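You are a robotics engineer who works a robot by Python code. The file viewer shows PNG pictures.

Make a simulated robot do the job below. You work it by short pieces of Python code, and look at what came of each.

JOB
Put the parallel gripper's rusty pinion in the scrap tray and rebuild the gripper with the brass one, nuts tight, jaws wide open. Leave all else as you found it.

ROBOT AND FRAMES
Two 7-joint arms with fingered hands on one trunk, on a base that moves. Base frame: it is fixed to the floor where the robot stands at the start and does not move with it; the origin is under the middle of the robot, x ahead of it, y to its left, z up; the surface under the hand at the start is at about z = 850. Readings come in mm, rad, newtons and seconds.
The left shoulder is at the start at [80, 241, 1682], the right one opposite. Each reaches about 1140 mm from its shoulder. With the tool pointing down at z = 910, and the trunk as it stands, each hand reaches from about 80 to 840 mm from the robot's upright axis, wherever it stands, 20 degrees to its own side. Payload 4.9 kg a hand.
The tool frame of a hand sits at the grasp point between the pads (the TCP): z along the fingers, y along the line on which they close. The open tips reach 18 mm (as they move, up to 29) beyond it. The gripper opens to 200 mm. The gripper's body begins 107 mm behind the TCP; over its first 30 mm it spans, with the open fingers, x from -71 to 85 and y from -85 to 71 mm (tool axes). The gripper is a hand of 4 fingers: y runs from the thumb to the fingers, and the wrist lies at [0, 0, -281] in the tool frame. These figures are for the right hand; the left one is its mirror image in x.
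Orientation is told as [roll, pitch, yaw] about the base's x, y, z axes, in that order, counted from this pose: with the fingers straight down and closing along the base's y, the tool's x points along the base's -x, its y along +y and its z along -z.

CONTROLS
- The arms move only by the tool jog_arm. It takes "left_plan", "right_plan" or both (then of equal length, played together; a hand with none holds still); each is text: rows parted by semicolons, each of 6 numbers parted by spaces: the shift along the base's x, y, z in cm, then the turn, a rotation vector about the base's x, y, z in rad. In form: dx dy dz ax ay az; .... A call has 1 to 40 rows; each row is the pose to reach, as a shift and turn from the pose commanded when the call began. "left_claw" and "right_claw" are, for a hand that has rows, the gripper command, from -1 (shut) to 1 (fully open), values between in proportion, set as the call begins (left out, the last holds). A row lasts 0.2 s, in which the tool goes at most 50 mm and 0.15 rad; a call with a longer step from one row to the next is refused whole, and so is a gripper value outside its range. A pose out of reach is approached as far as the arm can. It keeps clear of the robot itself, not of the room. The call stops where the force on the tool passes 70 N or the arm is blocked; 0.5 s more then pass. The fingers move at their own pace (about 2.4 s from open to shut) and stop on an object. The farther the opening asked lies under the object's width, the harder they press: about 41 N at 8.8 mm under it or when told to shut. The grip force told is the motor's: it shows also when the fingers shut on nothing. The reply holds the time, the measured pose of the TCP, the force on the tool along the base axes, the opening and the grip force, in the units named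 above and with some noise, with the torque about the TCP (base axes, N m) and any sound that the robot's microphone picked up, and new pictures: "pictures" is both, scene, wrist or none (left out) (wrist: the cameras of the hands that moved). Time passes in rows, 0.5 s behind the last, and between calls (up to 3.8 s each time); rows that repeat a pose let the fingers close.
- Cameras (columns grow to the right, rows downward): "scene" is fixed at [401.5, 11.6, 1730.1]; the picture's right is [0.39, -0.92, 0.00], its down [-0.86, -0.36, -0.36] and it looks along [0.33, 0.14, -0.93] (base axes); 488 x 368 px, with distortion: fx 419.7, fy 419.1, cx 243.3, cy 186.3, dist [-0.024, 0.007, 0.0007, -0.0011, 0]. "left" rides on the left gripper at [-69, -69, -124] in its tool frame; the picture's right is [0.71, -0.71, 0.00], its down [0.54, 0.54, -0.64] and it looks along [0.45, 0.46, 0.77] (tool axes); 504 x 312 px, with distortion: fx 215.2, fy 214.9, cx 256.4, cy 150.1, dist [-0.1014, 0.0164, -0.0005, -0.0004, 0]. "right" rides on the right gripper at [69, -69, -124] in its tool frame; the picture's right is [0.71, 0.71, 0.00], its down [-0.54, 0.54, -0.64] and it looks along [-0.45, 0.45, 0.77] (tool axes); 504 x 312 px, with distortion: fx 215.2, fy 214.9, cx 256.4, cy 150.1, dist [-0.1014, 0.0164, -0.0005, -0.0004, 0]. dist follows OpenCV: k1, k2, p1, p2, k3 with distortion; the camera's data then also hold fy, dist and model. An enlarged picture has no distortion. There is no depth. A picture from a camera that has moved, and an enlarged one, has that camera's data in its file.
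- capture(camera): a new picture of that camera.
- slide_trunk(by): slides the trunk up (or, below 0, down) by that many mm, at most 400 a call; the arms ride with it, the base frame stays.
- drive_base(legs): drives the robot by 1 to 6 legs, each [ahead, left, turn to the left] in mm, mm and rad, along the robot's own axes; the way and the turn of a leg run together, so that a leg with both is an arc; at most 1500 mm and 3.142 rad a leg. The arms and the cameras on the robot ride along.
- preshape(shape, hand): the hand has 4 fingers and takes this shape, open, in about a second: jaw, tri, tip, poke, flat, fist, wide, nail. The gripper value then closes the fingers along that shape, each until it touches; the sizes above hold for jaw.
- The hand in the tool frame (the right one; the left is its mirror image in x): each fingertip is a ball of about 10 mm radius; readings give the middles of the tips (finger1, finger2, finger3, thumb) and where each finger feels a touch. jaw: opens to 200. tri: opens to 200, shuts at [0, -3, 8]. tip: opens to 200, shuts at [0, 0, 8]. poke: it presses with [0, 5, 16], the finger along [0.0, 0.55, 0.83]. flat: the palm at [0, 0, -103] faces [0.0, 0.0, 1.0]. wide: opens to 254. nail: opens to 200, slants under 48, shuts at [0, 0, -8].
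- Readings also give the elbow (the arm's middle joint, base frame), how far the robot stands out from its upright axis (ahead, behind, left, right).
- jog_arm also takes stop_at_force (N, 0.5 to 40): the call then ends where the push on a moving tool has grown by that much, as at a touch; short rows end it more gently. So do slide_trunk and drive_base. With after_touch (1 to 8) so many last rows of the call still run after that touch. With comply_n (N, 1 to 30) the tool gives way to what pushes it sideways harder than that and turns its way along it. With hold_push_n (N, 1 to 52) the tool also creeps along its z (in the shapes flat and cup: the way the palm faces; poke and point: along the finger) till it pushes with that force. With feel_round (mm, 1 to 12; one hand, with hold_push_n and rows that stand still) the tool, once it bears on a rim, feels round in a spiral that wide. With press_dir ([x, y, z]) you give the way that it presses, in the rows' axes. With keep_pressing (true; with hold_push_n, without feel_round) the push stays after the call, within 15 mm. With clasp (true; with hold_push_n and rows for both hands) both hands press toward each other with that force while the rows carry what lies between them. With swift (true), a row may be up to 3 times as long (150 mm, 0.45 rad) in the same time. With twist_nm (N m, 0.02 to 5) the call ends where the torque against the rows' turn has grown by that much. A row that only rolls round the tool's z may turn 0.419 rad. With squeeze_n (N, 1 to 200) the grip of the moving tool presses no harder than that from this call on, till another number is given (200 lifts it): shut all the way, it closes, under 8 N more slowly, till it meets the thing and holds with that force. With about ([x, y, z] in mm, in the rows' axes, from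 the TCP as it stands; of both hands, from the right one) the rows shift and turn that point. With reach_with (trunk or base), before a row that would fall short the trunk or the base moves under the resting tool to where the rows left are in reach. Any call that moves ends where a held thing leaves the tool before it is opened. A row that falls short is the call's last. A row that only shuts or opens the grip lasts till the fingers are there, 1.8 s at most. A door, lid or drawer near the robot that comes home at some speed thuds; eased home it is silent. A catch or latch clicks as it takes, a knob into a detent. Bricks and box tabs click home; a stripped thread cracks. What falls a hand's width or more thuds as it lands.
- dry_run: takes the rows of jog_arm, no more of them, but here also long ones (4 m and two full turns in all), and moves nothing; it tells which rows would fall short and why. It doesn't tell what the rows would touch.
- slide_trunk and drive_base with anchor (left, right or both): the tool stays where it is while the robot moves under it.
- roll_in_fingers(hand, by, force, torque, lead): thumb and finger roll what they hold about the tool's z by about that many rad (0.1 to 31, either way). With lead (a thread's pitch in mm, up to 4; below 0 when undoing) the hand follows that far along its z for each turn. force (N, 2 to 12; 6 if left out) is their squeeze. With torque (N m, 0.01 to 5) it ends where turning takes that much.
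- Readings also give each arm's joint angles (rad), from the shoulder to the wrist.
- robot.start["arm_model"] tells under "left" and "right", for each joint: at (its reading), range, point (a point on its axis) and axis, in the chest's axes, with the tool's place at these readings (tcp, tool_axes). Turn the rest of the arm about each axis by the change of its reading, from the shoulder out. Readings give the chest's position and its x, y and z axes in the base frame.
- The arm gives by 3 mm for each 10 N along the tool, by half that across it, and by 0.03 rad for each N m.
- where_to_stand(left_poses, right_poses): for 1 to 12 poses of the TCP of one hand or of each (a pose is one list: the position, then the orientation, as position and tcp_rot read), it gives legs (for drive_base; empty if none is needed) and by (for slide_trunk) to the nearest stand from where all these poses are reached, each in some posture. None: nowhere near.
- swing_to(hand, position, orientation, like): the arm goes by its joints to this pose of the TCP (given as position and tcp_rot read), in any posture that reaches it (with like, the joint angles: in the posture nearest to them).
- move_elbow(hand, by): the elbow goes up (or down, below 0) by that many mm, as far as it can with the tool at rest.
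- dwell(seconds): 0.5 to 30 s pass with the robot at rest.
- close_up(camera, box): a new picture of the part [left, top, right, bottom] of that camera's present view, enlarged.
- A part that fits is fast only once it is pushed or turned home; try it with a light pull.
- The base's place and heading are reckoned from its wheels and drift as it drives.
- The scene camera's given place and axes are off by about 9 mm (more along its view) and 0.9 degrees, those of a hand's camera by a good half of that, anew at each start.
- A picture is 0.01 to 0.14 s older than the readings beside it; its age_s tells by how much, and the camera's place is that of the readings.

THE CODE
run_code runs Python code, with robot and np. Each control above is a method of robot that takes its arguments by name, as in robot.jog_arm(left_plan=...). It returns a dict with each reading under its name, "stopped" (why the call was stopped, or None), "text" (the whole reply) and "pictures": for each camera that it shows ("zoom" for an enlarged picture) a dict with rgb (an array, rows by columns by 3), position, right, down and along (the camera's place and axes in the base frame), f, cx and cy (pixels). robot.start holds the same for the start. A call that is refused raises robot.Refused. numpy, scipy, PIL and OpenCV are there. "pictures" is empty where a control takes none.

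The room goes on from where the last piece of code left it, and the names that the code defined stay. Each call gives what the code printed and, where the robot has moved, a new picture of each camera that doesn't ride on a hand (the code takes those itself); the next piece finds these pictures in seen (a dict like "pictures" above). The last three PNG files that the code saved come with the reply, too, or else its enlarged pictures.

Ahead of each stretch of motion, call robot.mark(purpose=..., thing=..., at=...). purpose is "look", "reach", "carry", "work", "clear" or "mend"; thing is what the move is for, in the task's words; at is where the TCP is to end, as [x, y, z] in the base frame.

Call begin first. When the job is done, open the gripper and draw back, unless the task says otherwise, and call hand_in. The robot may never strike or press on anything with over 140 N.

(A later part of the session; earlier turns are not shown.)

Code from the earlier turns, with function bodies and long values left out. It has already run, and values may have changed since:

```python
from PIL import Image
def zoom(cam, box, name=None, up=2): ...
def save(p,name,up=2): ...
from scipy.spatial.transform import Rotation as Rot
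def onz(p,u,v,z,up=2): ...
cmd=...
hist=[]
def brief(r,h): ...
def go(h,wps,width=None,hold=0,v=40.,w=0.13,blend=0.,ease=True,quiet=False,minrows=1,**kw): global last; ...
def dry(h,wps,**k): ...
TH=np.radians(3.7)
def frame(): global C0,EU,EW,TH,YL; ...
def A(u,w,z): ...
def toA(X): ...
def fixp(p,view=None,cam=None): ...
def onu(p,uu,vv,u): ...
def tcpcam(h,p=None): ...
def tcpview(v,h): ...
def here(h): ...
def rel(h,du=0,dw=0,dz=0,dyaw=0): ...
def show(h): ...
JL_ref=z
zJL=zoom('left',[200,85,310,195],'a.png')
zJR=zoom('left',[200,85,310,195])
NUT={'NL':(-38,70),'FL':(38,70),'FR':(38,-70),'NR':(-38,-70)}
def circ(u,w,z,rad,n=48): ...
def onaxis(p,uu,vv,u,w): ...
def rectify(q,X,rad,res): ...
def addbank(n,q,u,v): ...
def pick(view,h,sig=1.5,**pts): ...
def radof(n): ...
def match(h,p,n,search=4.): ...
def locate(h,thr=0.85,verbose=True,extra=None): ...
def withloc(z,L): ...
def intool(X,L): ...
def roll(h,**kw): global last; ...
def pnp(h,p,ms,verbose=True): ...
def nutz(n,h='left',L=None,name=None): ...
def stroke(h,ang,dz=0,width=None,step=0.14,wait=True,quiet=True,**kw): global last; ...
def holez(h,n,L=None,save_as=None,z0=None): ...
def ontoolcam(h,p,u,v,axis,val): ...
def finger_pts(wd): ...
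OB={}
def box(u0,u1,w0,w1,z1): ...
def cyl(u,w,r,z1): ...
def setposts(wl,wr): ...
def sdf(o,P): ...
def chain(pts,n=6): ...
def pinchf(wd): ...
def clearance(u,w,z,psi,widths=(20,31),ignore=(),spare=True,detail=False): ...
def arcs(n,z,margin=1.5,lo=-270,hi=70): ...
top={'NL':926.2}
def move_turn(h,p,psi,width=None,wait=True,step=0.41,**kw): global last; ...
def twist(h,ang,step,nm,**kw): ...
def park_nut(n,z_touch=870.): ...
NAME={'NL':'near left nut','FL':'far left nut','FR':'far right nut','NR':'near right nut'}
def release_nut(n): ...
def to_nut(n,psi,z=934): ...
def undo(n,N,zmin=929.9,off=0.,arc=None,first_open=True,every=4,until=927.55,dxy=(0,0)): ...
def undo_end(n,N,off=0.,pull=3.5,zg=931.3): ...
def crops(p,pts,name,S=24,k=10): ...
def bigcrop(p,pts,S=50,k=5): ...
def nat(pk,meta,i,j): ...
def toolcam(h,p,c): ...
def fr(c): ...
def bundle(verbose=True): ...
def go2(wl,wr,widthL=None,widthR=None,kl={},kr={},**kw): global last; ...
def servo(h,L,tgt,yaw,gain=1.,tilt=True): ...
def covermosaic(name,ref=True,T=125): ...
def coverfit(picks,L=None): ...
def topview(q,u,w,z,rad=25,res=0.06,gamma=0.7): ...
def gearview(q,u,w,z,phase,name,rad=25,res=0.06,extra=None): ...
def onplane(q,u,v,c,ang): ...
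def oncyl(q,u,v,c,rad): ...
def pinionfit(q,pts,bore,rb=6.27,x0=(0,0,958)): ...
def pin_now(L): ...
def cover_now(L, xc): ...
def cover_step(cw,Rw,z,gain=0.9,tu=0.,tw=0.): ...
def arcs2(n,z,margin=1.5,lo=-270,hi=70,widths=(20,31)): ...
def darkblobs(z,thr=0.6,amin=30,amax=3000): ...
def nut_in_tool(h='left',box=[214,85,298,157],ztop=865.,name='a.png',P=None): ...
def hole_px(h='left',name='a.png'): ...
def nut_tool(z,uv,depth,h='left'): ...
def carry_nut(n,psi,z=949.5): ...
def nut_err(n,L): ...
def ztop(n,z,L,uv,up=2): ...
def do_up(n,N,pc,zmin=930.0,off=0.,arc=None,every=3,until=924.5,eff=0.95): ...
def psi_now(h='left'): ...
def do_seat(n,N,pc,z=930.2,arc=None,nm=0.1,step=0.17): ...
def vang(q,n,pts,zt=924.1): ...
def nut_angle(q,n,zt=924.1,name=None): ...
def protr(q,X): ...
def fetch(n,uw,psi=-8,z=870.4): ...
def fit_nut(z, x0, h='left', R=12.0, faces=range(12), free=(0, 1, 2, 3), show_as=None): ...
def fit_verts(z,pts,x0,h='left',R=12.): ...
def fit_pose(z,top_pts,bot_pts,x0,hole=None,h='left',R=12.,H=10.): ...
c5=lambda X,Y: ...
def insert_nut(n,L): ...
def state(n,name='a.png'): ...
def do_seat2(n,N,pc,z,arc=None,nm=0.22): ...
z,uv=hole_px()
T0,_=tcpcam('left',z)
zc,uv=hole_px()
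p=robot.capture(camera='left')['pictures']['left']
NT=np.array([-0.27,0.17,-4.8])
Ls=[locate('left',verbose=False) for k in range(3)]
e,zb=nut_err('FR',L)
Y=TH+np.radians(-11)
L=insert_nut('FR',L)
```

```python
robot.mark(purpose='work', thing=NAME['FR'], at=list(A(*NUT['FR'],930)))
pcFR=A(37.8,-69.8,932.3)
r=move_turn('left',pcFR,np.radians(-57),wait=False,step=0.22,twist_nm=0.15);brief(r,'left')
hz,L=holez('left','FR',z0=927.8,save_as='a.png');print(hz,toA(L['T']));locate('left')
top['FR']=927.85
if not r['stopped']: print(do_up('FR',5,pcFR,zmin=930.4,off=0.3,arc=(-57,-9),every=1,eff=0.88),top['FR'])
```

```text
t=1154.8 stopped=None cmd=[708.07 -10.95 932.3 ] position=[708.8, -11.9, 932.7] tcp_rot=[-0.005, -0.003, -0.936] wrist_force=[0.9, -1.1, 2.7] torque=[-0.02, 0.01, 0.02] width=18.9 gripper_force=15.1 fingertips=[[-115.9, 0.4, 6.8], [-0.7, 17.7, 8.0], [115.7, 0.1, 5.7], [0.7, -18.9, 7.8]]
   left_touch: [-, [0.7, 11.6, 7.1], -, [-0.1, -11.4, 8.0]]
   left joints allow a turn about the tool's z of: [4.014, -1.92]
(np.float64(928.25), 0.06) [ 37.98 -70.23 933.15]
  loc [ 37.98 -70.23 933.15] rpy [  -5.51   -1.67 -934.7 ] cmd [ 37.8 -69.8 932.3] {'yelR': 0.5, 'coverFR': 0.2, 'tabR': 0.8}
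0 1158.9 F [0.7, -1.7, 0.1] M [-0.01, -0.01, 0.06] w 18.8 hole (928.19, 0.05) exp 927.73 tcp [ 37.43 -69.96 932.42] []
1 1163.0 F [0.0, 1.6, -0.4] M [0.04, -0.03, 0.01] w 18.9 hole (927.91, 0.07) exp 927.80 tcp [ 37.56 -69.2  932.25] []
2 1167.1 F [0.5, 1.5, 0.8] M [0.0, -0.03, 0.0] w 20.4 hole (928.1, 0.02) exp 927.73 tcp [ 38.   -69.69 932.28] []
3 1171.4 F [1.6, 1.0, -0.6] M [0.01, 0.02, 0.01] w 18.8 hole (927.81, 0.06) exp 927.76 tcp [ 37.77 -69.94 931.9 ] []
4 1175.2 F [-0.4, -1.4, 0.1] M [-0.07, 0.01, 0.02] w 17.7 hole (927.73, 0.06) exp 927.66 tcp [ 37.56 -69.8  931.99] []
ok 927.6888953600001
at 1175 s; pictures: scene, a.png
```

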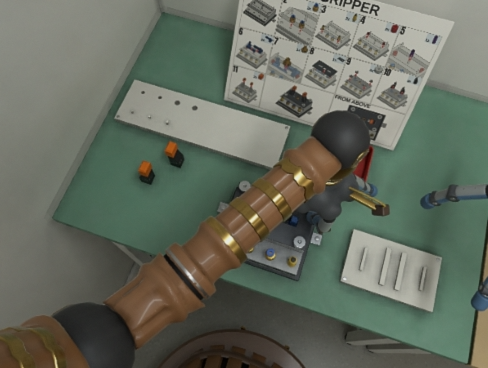

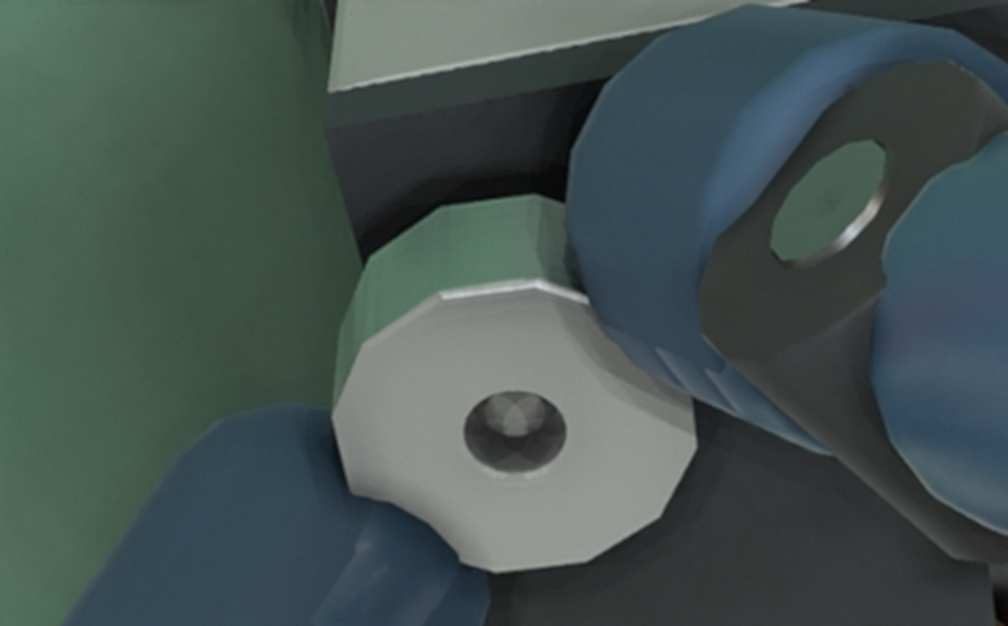

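```python
pcFR=pcFR+0.2*EU
print(do_up('FR',15,pcFR,zmin=930.4,off=0.2,arc=(-57,-9),every=3,eff=0.88,until=924.7),top['FR'])
```

```text
0 1179.2 F [0.3, -2.1, 0.5] M [-0.02, 0.03, 0.0] w 18.4 hole (927.6, 0.06) exp 927.57 tcp [ 38.08 -70.04 931.48] []
3 1191.6 F [0.6, 0.8, 0.3] M [0.02, -0.02, 0.02] w 20.5 hole (927.35, 0.02) exp 927.22 tcp [ 38.18 -69.85 931.38] []
6 1204.4 F [1.6, -0.3, 0.6] M [-0.02, 0.0, 0.01] w 18.2 hole (926.92, 0.03) exp 926.99 tcp [ 37.75 -70.1  930.84] []
9 1217.0 F [1.4, 2.4, 0.4] M [0.01, -0.03, 0.0] w 19.1 hole (926.57, 0.06) exp 926.64 tcp [ 38.22 -69.9  931.41] []
12 1229.3 F [-1.4, -0.5, -1.1] M [0.0, 0.0, 0.03] w 18.5 hole (926.16, 0.0) exp 926.30 tcp [ 37.86 -70.52 930.79] []
ok 926.0502254520791
at 1238 s; pictures: scene, a.png
```

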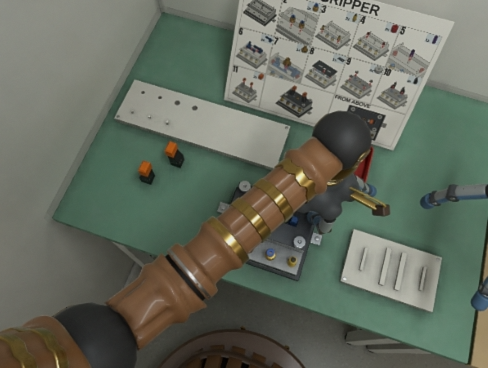

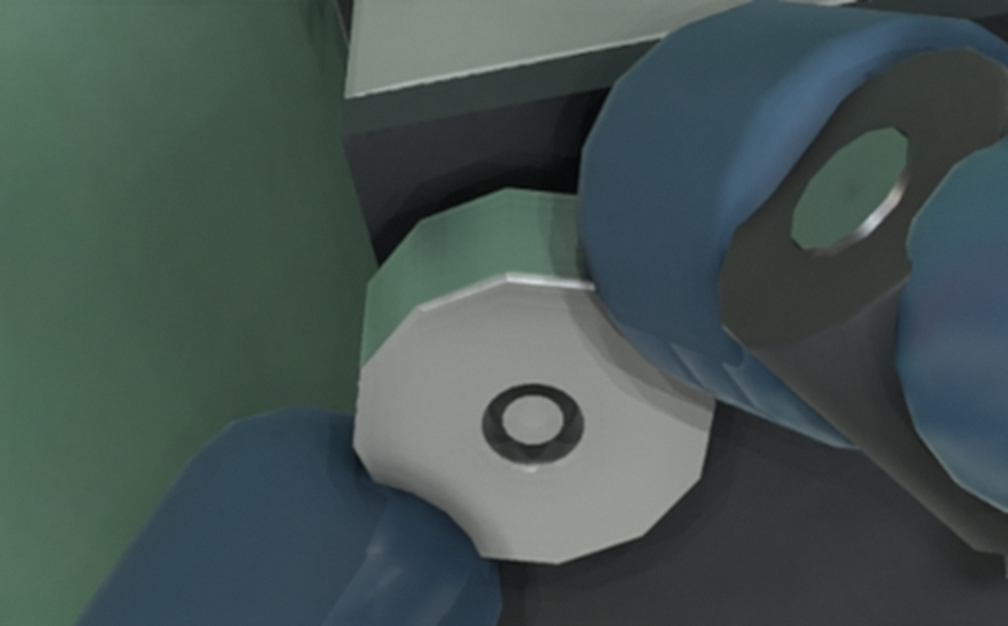

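```python
pr,an,L=state('FR');print(pr,an)
N=int((0.7-pr)/0.115);print(N)
top['FR']=925.2-pr
print(do_up('FR',N,pcFR,zmin=930.4,off=0.0,arc=(-57,-9),every=3,eff=0.88,until=924.0),top['FR'])
print(do_seat2('FR',9,pcFR,930.4,arc=(-57,-9)))
```

```text
-0.553 1.3
10
0 1241.7 F [-1.0, -1.7, 0.0] M [-0.04, 0.03, 0.02] w 19.0 hole (925.81, 0.03) exp 925.64 tcp [ 38.42 -70.09 930.49] []
3 1254.6 F [0.3, 1.3, 0.2] M [0.01, -0.03, -0.01] w 21.9 hole (925.72, 0.0) exp 925.55 tcp [ 38.39 -70.05 930.84] []
6 1267.3 F [0.5, -0.9, -0.4] M [-0.03, 0.0, 0.03] w 19.0 hole (925.28, 0.03) exp 925.31 tcp [ 38.08 -69.73 930.73] []
9 1280.1 F [-2.2, 1.4, -0.5] M [-0.01, 0.04, -0.03] w 16.4 hole (925.0, 0.01) exp 925.03 tcp [ 37.66 -69.54 930.42] []
ok 925.0161375110143
before 0.499 21.3
0 1284.4 psi -57.0 F [1.4, 0.7, -0.5] M [0.02, -0.03, 0.06] w 20.2 protr 0.631 ang 3.3 tcp [ 37.86 -69.77 930.76] []
1 1288.4 psi -57.0 F [1.7, 0.2, 0.2] M [0.01, -0.02, 0.03] w 19.5 protr 0.774 ang 15.3 tcp [ 37.98 -69.55 930.42] []
2 1292.6 psi -57.2 F [0.4, -1.9, 0.1] M [-0.04, 0.02, 0.06] w 15.4 protr 0.895 ang 4.3 tcp [ 38.07 -69.94 930.12] []
3 1296.3 psi -57.1 F [-0.4, -2.5, -0.5] M [-0.06, 0.03, 0.05] w 20.2 protr 1.016 ang 27.3 tcp [ 37.62 -70.18 930.38] []
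4 1302.2 psi -57.2 F [2.6, 2.2, 6.7] M [0.01, 0.01, 0.01] w 21.0 protr -0.02 ang 26.3 tcp [ 38.74 -69.88 934.23] []
force
at 1309 s; pictures: scene, a.png
```

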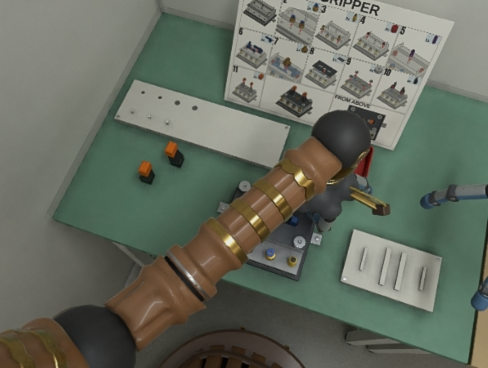

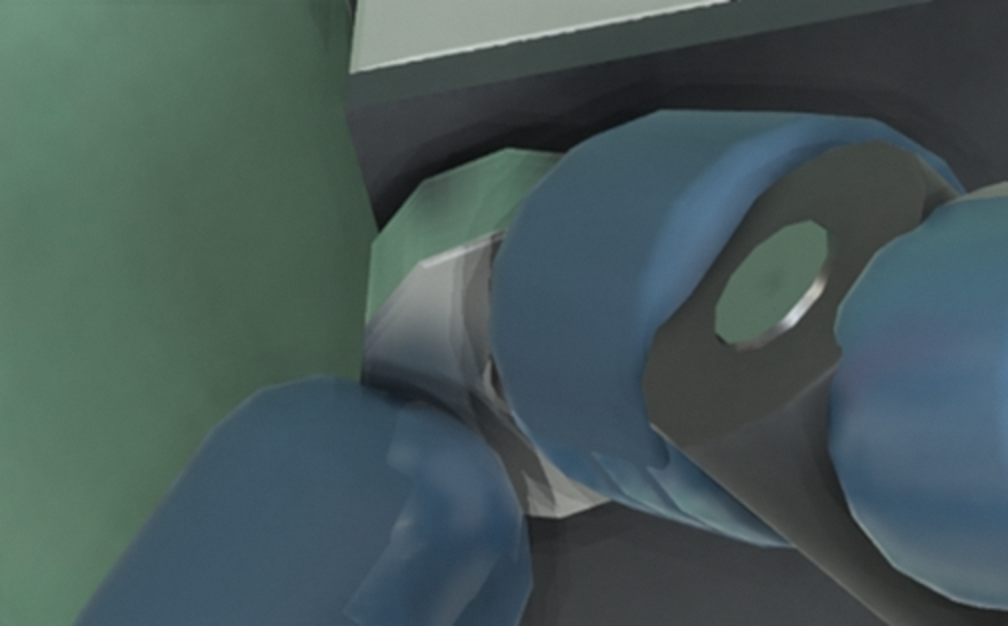

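```python
robot.mark(purpose='mend', thing=NAME['FR'], at=list(A(*NUT['FR'],929.7)))
p=pcFR.copy();p[2]=929.9
r=move_turn('left',p,np.radians(-9),width=31);brief(r,'left')
pr,an,L=state('FR');print(pr,an,toA(L['T']))
```

```text
t=1311.9 stopped=None cmd=[708.27 -10.94 929.9 ] position=[708.3, -10.5, 930.6] tcp_rot=[-0.005, -0.003, -0.089] wrist_force=[1.1, -0.2, 0.3] torque=[-0.01, -0.04, -0.02] width=31.5 gripper_force=0.0 fingertips=[[-146.1, -0.1, -12.6], [0.0, 25.0, 8.3], [146.5, 0.1, -13.0], [-0.2, -25.6, 7.4]]
   left joints allow a turn about the tool's z of: [4.887, -1.047]
1.125 26.3 [ 38.29 -70.17 930.76]
at 1312 s; pictures: scene, a.png
```

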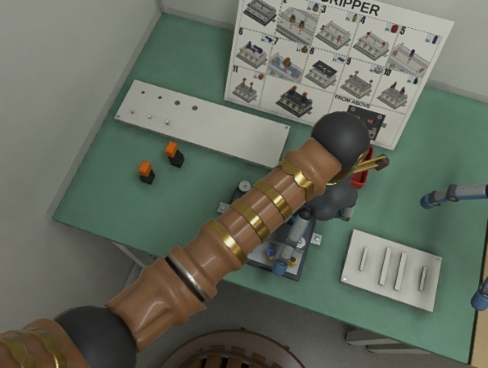

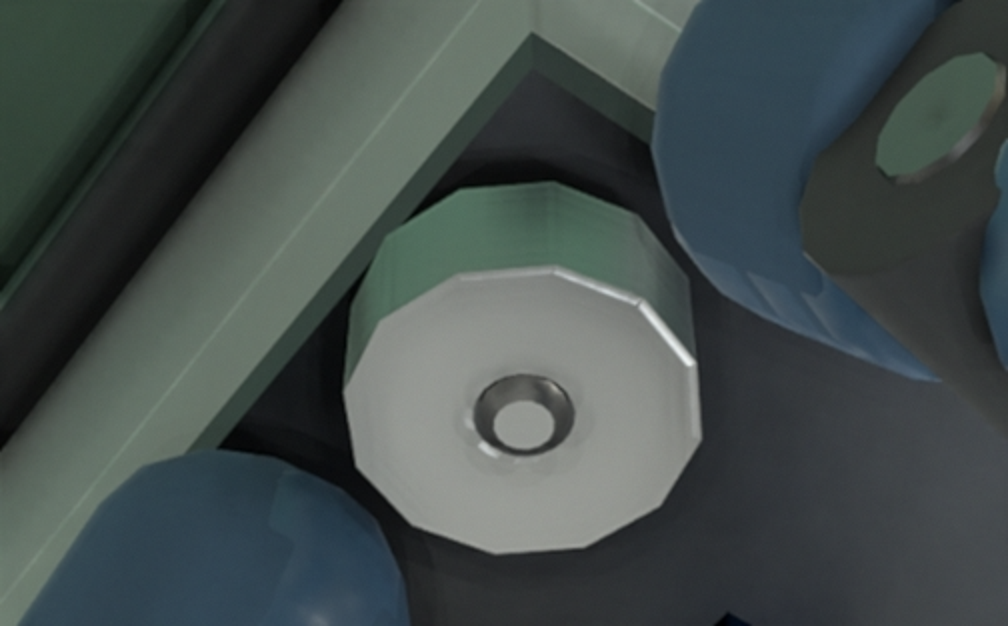

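```python
robot.mark(purpose='work', thing=NAME['FR'], at=list(A(*NUT['FR'],929.7)))
p=pcFR.copy();p[2]=928.8
r=go('left',[(p,TH+np.radians(-9))],quiet=True);print(r['left_wrist_force'],toA(locate('left',verbose=False)['T']))
r=move_turn('left',p,np.radians(-57),width=0,step=0.075,twist_nm=0.22,squeeze_n=24);brief(r,'left')
if r['stopped']: cmd['left']['R']=Rot.from_euler('z',TH+psi_now())
pr,an,L=state('FR');print(np.degrees(psi_now()),pr,an,toA(L['T']))
```

```text
[0.4, 0.1, 0.5] [ 38.08 -69.49 929.28]
t=1316.0 stopped=None cmd=[708.27 -10.94 928.8 ] position=[707.8, -11.9, 928.1] tcp_rot=[-0.004, -0.004, -0.931] wrist_force=[0.5, 0.4, 1.2] torque=[-0.02, 0.0, 0.03] width=14.8 gripper_force=24.2 fingertips=[[-115.4, -0.5, 5.9], [-0.1, 14.9, 5.5], [123.7, 1.3, 3.3], [0.2, -13.8, 7.3]]
   left_touch: [-, [0.7, 12.9, 5.4], -, [0.4, -11.0, 6.8]]
   left joints allow a turn about the tool's z of: [4.014, -1.92]
-57.087124642631025 1.221 24.3 [ 37.61 -70.27 929.34]
at 1316 s; pictures: scene, a.png
```

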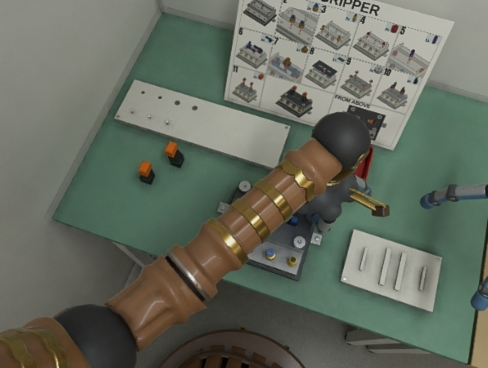

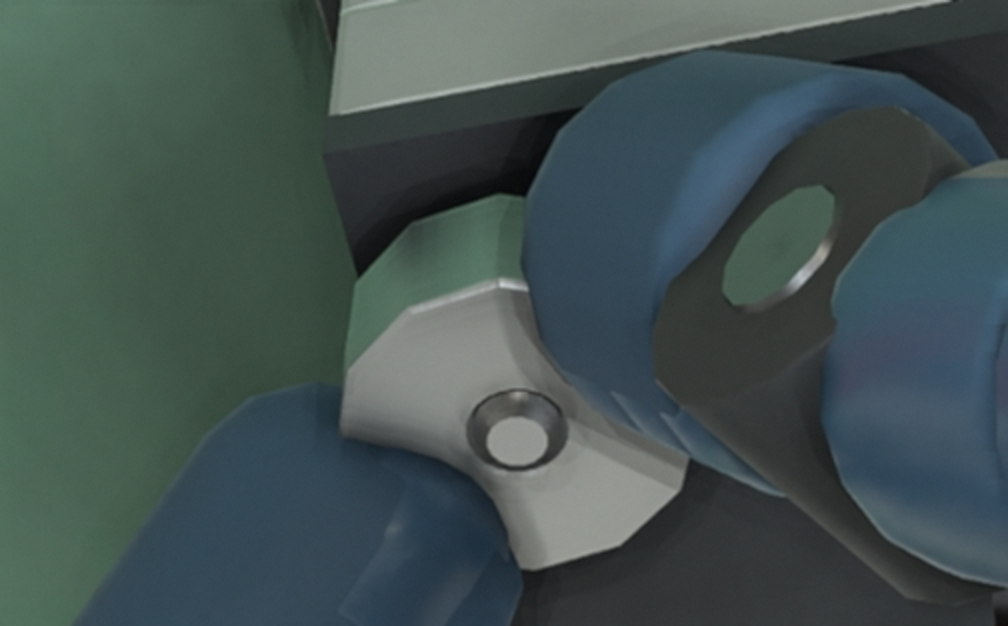

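```python
def snug(n,p,arc,sq=22,nm=0.22):
    r=move_turn('left',p,np.radians(arc[1]),width=31)
    if r['stopped']: return r
    print('open',state(n,'b.png')[:2])
    r=move_turn('left',p,np.radians(arc[0]),width=0,step=0.075,twist_nm=nm,squeeze_n=sq)
    if r['stopped']: cmd['left']['R']=Rot.from_euler('z',TH+psi_now())
    else: brief(r,'left')
    pr,an,L=state(n);print(np.degrees(psi_now()),pr,an,toA(L['T']));return r
p=pcFR.copy();p[2]=929.1
r=snug('FR',p,(-57,-9))
```

```text
open (1.147, 24.3)
t=1321.5 stopped=None cmd=[708.27 -10.94 929.1 ] position=[707.1, -11.0, 928.8] tcp_rot=[-0.005, -0.006, -0.929] wrist_force=[0.3, -3.3, 0.8] torque=[-0.03, 0.0, 0.14] width=15.4 gripper_force=21.9 fingertips=[[-116.3, 0.2, 5.8], [3.1, 15.5, 6.3], [117.4, -0.6, 5.7], [0.9, -15.0, 7.3]]
   left_touch: [-, [2.2, 12.0, 5.7], -, [1.1, -11.3, 6.8]]
   left joints allow a turn about the tool's z of: [4.014, -1.92]
-56.927301498842944 1.273 24.3 [ 38.16 -70.87 929.45]
at 1321 s; pictures: scene, b.png, a.png
```

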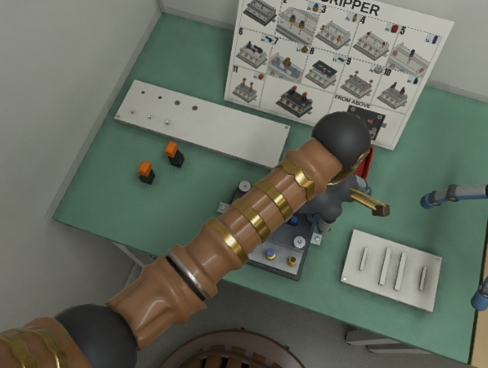

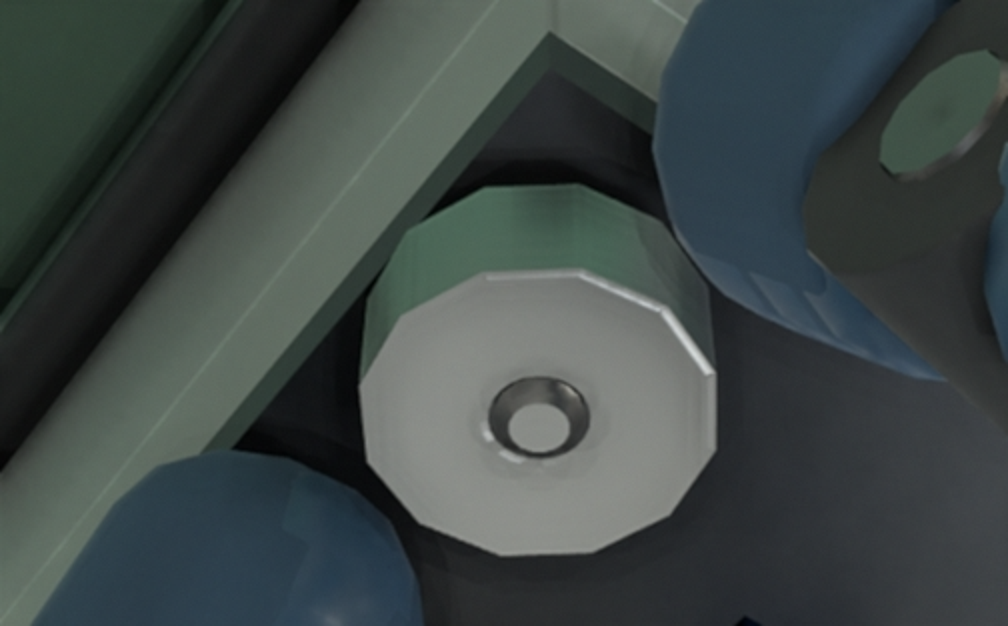

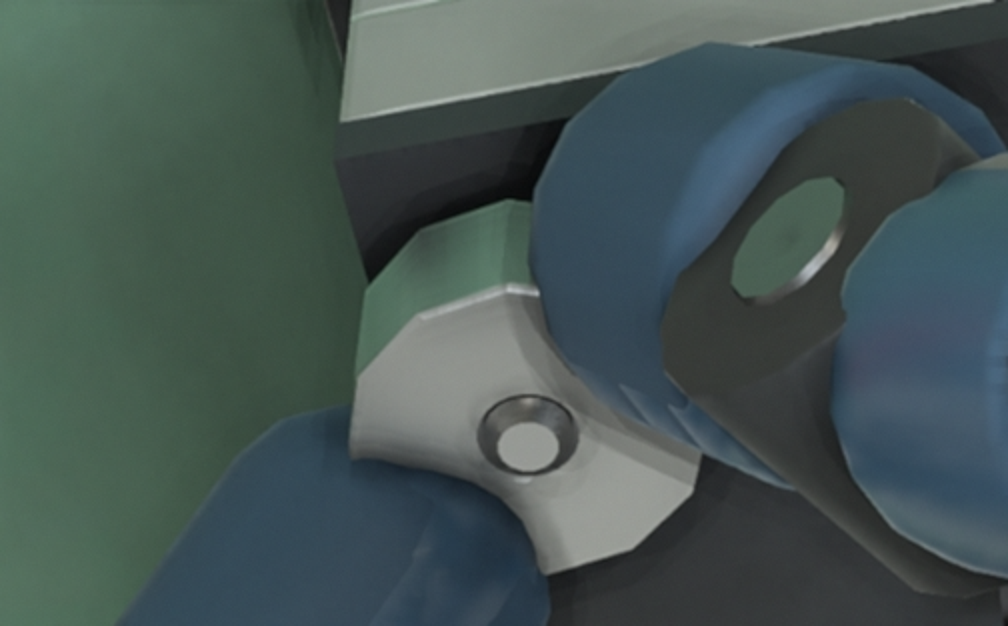

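```python
r=snug('FR',p,(-57,-9),sq=24)
```

```text
open (1.173, 25.3)
t=1327.3 stopped=stopped in row 9 (left hand): the torque grew by the amount asked; the commanded pose is now the measured one cmd=[708.27 -10.94 929.1 ] position=[711.2, -11.2, 929.3] tcp_rot=[-0.007, -0.006, -0.593] wrist_force=[0.9, -2.7, 0.2] torque=[-0.02, 0.03, 0.21] width=18.7 gripper_force=24.2 fingertips=[[-116.3, -0.6, 6.2], [3.6, 17.2, 7.3], [115.6, 0.5, 6.3], [0.1, -18.1, 6.1]]
   left_touch: [-, [2.3, 11.1, 7.0], -, [1.4, -12.3, 7.6]]
   left joints allow a turn about the tool's z of: [4.363, -1.571]
   stopped in row 9 (left hand): the torque grew by the amount asked; the commanded pose is now the measured one
-37.712882749478545 1.278 11.3 [ 38.95 -70.28 928.58]
at 1327 s; pictures: scene, b.png, a.png
```

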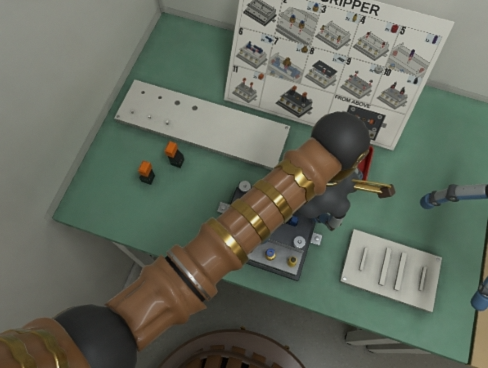

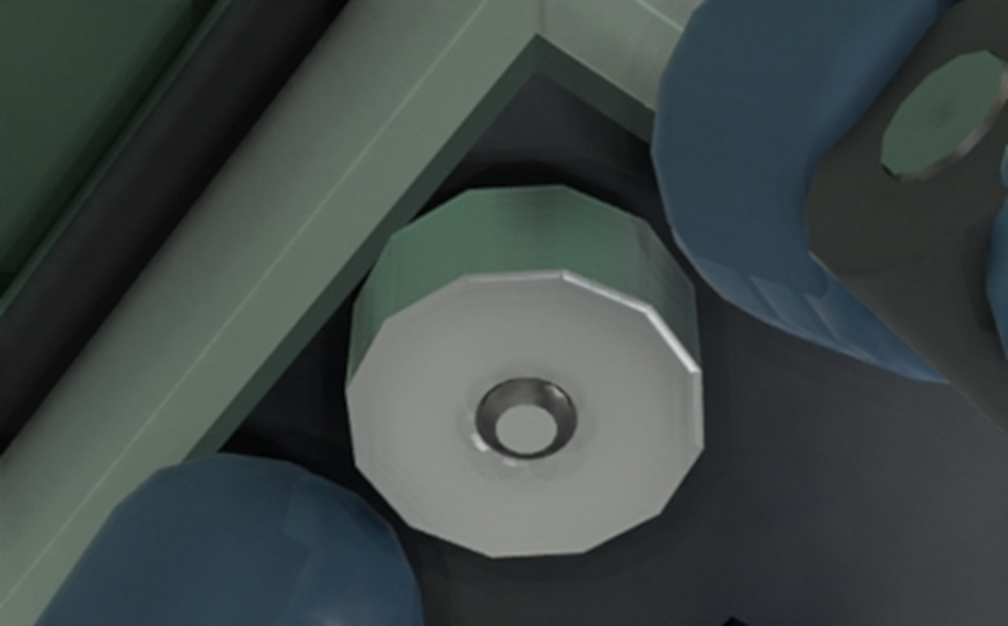

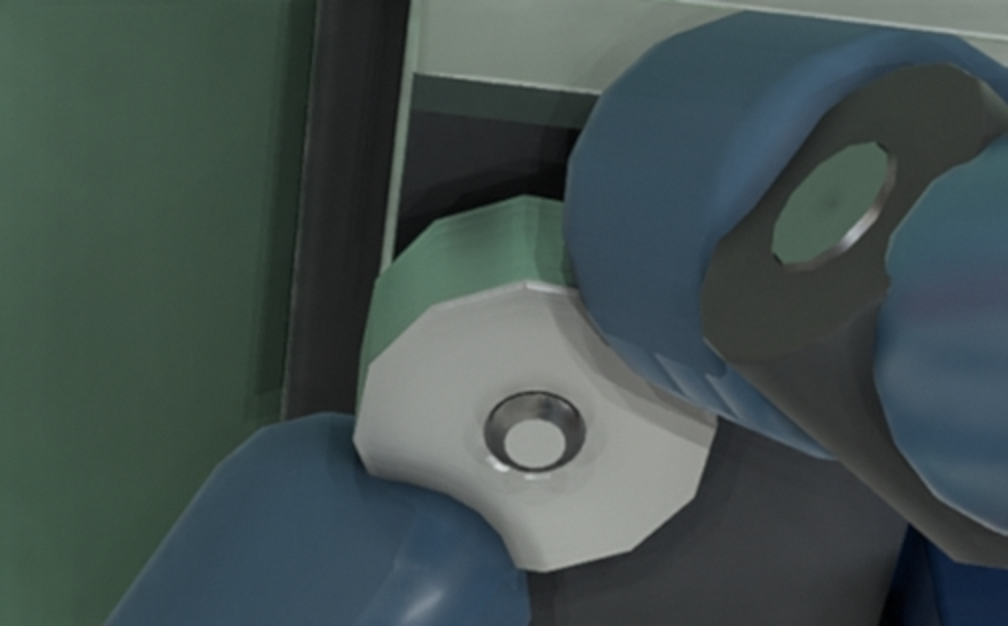

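```python
r=twist('left',0.48,0.04,0.30)
pr,an,L=state('FR');print(np.degrees(psi_now()),pr,an,toA(L['T']))
```

```text
t=1330.2 stopped=None cmd=[708.27 -10.94 929.1 ] position=[705.5, -10.4, 929.8] tcp_rot=[-0.003, 0.001, -0.122] wrist_force=[-8.3, 1.2, 0.9] torque=[-0.01, 0.0, -0.1] width=18.6 gripper_force=23.6 fingertips=[[-116.3, -0.6, 6.2], [-5.1, 17.4, 7.1], [115.6, 0.5, 6.3], [0.1, -16.4, 6.9]]
   left_touch: [-, [-4.2, 10.9, 7.1], -, [-1.0, -11.4, 7.2]]
   left joints allow a turn about the tool's z of: [4.887, -1.047]
-10.761917400460515 1.291 11.3 [ 36.22 -69.73 928.63]
at 1330 s; pictures: scene, a.png
```

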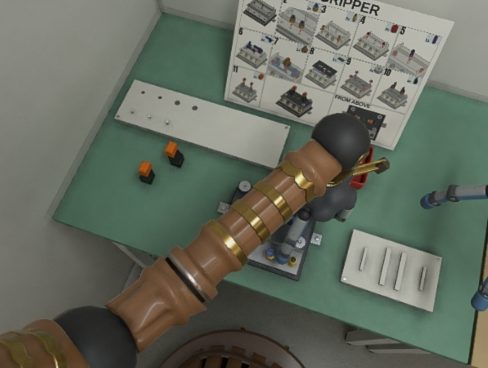

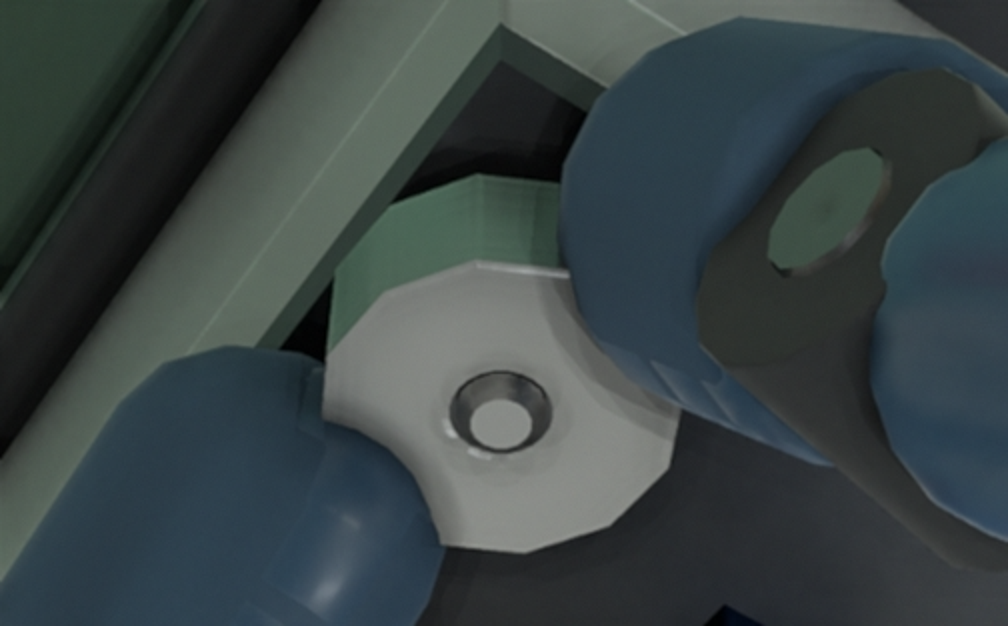

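```python
robot.mark(purpose='clear', thing=NAME['FR'], at=list(A(*NUT['FR'],975)))
r=go('left',[here('left')],width=34)
pr,an,L=state('FR',None);print(pr,an,toA(L['T']))
OB['nutFR']=cyl(*NUT['FR'],12,924.2)
zj=zoom('scene',[125,130,205,192],'a.png')
def sv(z,name):
    im=Image.fromarray(z['rgb']);im.resize((im.width*2,im.height*2),Image.BICUBIC).save(name)
sv(zJL,'b.png');sv(zJR,'c.png')
print(type(JL_ref))
```

```text
t=1332.5 stopped=None cmd=[708.27 -10.94 929.1 ] position=[705.7, -11.3, 929.4] tcp_rot=[-0.001, 0.005, -0.126] wrist_force=[0.6, -1.1, 1.2] torque=[0.02, 0.02, 0.01] width=34.2 gripper_force=0.1 fingertips=[[-144.7, -0.1, -12.3], [0.2, 26.5, 8.1], [142.2, 0.3, -9.1], [0.4, -26.4, 8.3]]
   left_mean force: [-0.09, 0.72, 0.05]
   left joints allow a turn about the tool's z of: [4.887, -1.047]
1.267 11.3 [ 35.61 -69.8  929.45]
<class 'dict'>
at 1333 s; pictures: scene, a.png, b.png, c.png
```

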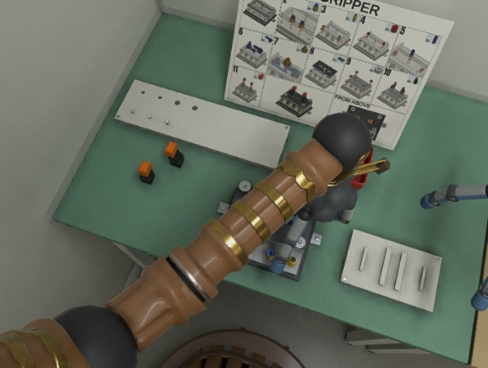

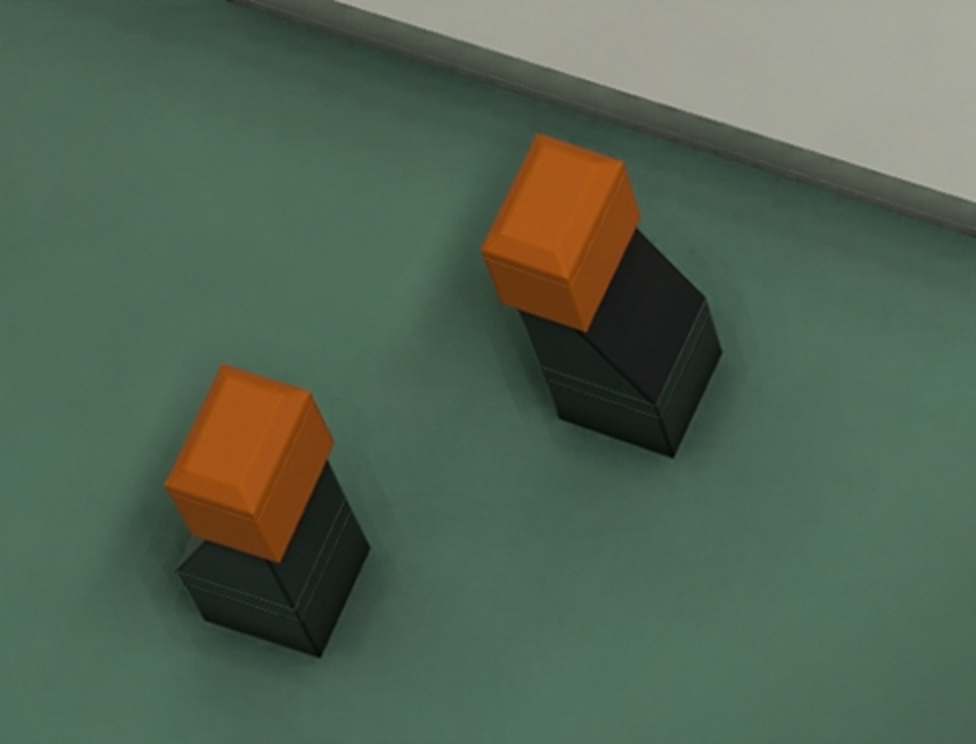

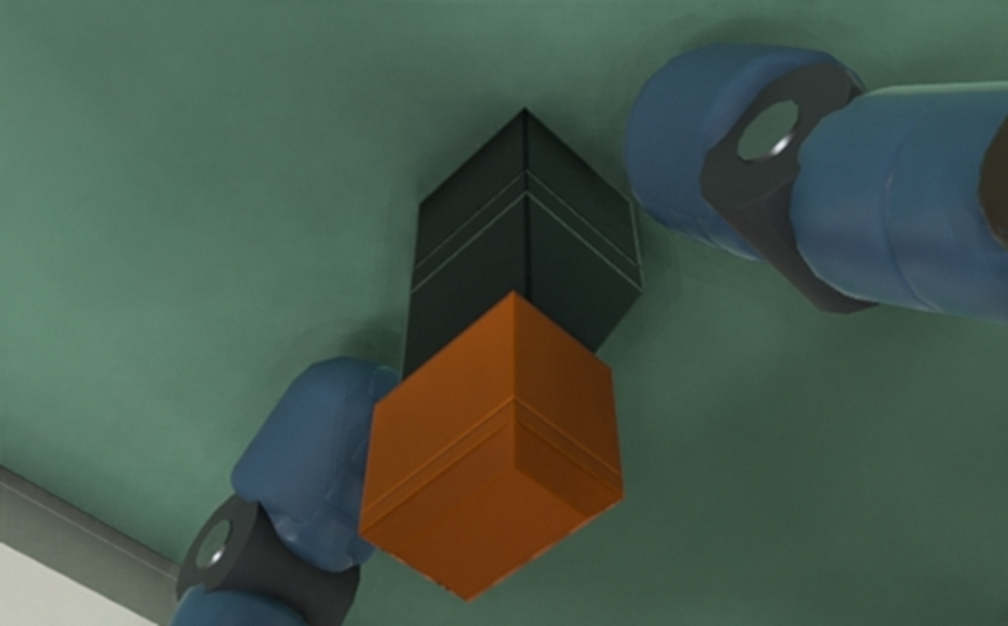

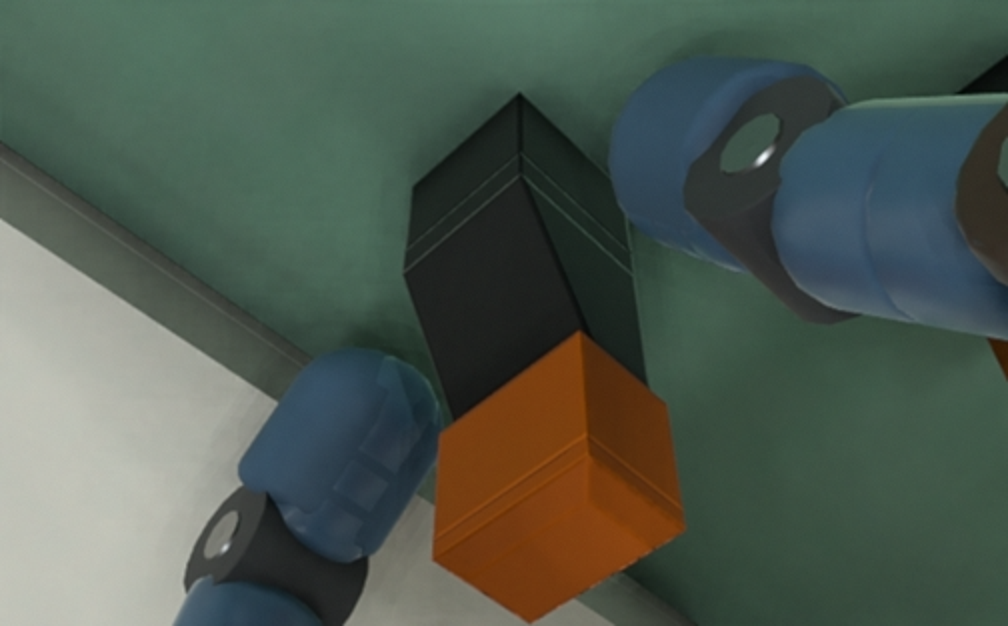

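```python
q=fixp(zj,'S')
J={}
for nm,pts in dict(R=[(559,418),(674,458),(722,351)],L=[(204,620),(321,658),(371,548)]).items():
    P=np.array([toA(onz(q,*p,851.2)) for p in pts]);c=(P[0]+P[2])/2
    a1=np.degrees(np.arctan2(*(P[2]-P[1])[[1,0]]));a2=np.degrees(np.arctan2(*(P[0]-P[1])[[1,0]]))-90
    print(nm,P[:,:2].tolist(),'c',c,'len',np.linalg.norm(P[0]-P[1]),np.linalg.norm(P[2]-P[1]),'yaw',a1,a2);J[nm]=c[:2]
# heights from points on the near face (u known)
for nm,u0,pts in [('R',J['R'][0]-12,dict(blocktop=(657,402),line=(660,417),padNR=(586,332),padNL=(502,304),upNR=(569,279),upNL=(483,251),topNR=(556,256))),('L',J['L'][0]-12,dict(blocktop=(177,571),btR=(296,609),padNR=(278,563),padNL=(190,535),upNR=(256,515),upNL=(166,487)))]:
    for k,p in pts.items():
        X=toA(onu(q,*p,u0));print(nm,k,np.round([X[1]-J[nm][1],X[2]-851.2],1))
for i,(h,p,r) in enumerate(hist[:16]): print(i,r['t'],toA(np.array(r[h+'_position'])),r[h+'_wrist_force'],r[h+'_width'],(r['stopped'] or '')[:50],[l for l in r['text'].split('\n') if 'heard' in l])
```

```text
R [[58.99654060786872, 255.68318254016233], [58.451260882259874, 231.72045168266294], [82.36909676632239, 231.48145238321283]] c [ 70.68 243.58 851.2 ] len 23.968934063243484 23.91902995612669 yaw -0.5725097992520498 -1.3035591115828424
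L [[-1.5249842793822674, 302.79755283363556], [-1.3862762452051478, 278.88697332487254], [22.33430902827168, 278.93737454341016]] c [ 10.4  290.87 851.2 ] len 23.91098183604394 23.72063881937238 yaw 0.12174121023578197 0.33237570803471783
R blocktop [-29.   25.5]
R line [-28.5  18.4]
R padNR [-18.5  48.7]
R padNL [-2.1 49.2]
R upNR [-18.9  71. ]
R upNL [-2.4 71.2]
R topNR [-17.8  79.6]
L blocktop [-1.8 24.7]
L btR [-25.7  25.5]
L padNR [-27.4  48.7]
L padNL [-10.1  48.2]
L upNR [-28.3  71.3]
L upNL [-11.   70.4]
0 7.3 [  -3.82   51.73 1023.2 ] [-0.6, 0.0, -0.2] 55.6  []
1 8.9 [  0.2   45.86 951.8 ] [-0.2, 0.4, 0.6] 55.6  []
2 11.0 [ -0.74  46.82 950.3 ] [0.8, -0.8, 0.4] 20.6  []
3 12.5 [  0.56  45.13 962.8 ] [-0.2, 0.0, -0.5] 20.6  ['heard: pop']
4 13.9 [ -1.43  45.36 986.7 ] [1.0, 0.7, -0.5] 20.6  []
5 16.8 [ 11.03 289.27 894.  ] [-0.5, 0.0, -0.8] 20.6  []
6 19.6 [ 11.24 289.45 884.1 ] [1.4, 0.1, -0.3] 21.0 stopped in row 11 (left hand): the force on the to []
7 21.1 [ 11.13 289.36 884.3 ] [0.5, -0.6, -0.3] 47.9  []
8 25.2 [ -0.59 -44.39 949.6 ] [-0.1, -0.1, 0.4] 47.9  []
9 25.9 [  0.5  -42.95 951.1 ] [-0.3, -0.6, -0.8] 36.9  []
10 27.5 [ -0.47 -43.99 960.8 ] [-0.6, -0.5, -0.7] 20.8  ['heard: pop']
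11 28.8 [ -0.06 -42.42 986.1 ] [-0.3, 0.3, 0.4] 20.8  []
12 32.4 [ 71.43 244.53 892.7 ] [-0.1, 0.0, 0.0] 20.8  []
13 34.2 [ 70.41 244.19 889.3 ] [0.6, 0.3, 0.0] 20.9 stopped in row 7 (left hand): the force on the too []
14 35.7 [ 70.94 244.66 888.8 ] [-0.3, 0.1, 0.2] 41.9  []
15 39.2 [-38.03  69.5  951.  ] [0.5, -0.1, 0.0] 41.9  []
at 1333 s; pictures: none, as the robot has not moved
```

```python
Ls=[locate('left',verbose=False) for k in range(2)];L=Ls[-1]
cmd['left']['p']=np.mean([l['T'] for l in Ls],0);cmd['left']['R']=Rot.from_euler('xyz',[0,0,np.mean([l['RT'].as_euler('xyz')[2] for l in Ls])])*Rot.from_rotvec([-0.0005,0.002,0])
print(toA(cmd['left']['p']),L['RT'].as_euler('xyz'))
YR=TH-np.pi/2+np.radians(-0.9)
robot.mark(purpose='reach', thing='right jaw', at=list(A(70.7,244.6,886.2)))
p,R=here('left')
wp=[(np.r_[p[:2],972],R),(A(70.7,244.2,975),YR),(A(70.7,244.2,905),YR),(A(70.7,244.2,886.4),YR)]
print(dry('left',wp))
```

```text
[ 35.61 -69.8  929.45] [-0.    0.01 -0.12]
every row is in reach
at 1333 s; pictures: scene, 7143_zoom.png, 7144_zoom.png, 7145_zoom.png
```

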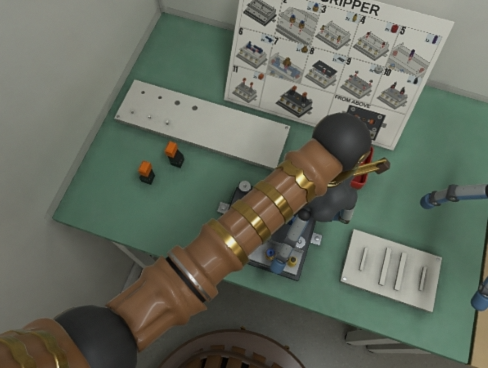

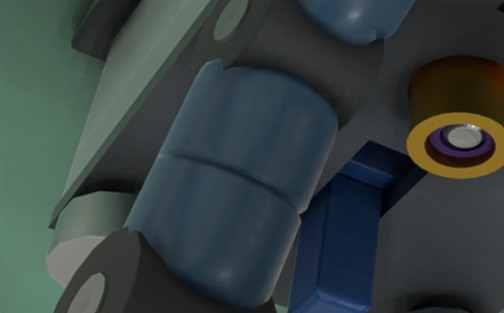

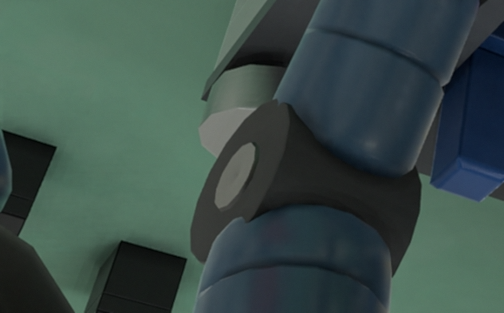

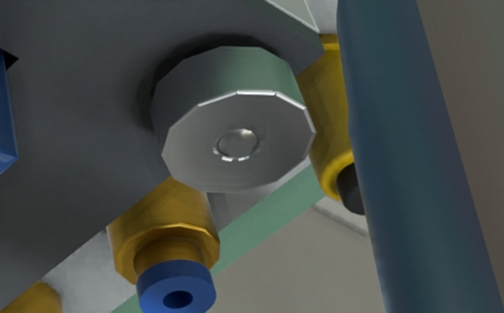

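```python
r=go('left',wp,width=44,blend=20,v=36,w=0.14)
show('left')
zg=zoom('left',[200,85,310,195],'a.png')
def jaw_model(side):
    # corners of block in jaw frame (u,w,z above bottom)
    c={}
    for su,a in ((-1,'N'),(1,'F')):
        for sw,b in ((1,'L'),(-1,'R')):
            c['b'+a+b]=np.array([12*su,12*sw,0.]);c['t'+a+b]=np.array([12*su,12*sw,25.])
    return c
```

```text
t=1336.2 stopped=None cmd=[720.39 304.53 886.4 ] position=[722.6, 305.0, 886.7] tcp_rot=[-0.006, -0.01, -1.515] wrist_force=[0.3, -0.5, 0.6] torque=[-0.02, -0.01, 0.01] width=44.0 gripper_force=0.0 fingertips=[[-146.5, 0.1, -12.8], [-0.6, 31.8, 8.6], [145.5, 0.4, -13.9], [-0.1, -30.7, 8.4]]
   left joints allow a turn about the tool's z of: [2.793, -3.142]
  tcp(cam) in A [ 73.94 244.02 886.68] rpy [   -8.61    -9.22 -1517.69]  reading in A [ 72.94 244.53 886.7 ] cmd in A [ 70.7 244.2 886.4]
at 1336 s; pictures: scene, a.png
```

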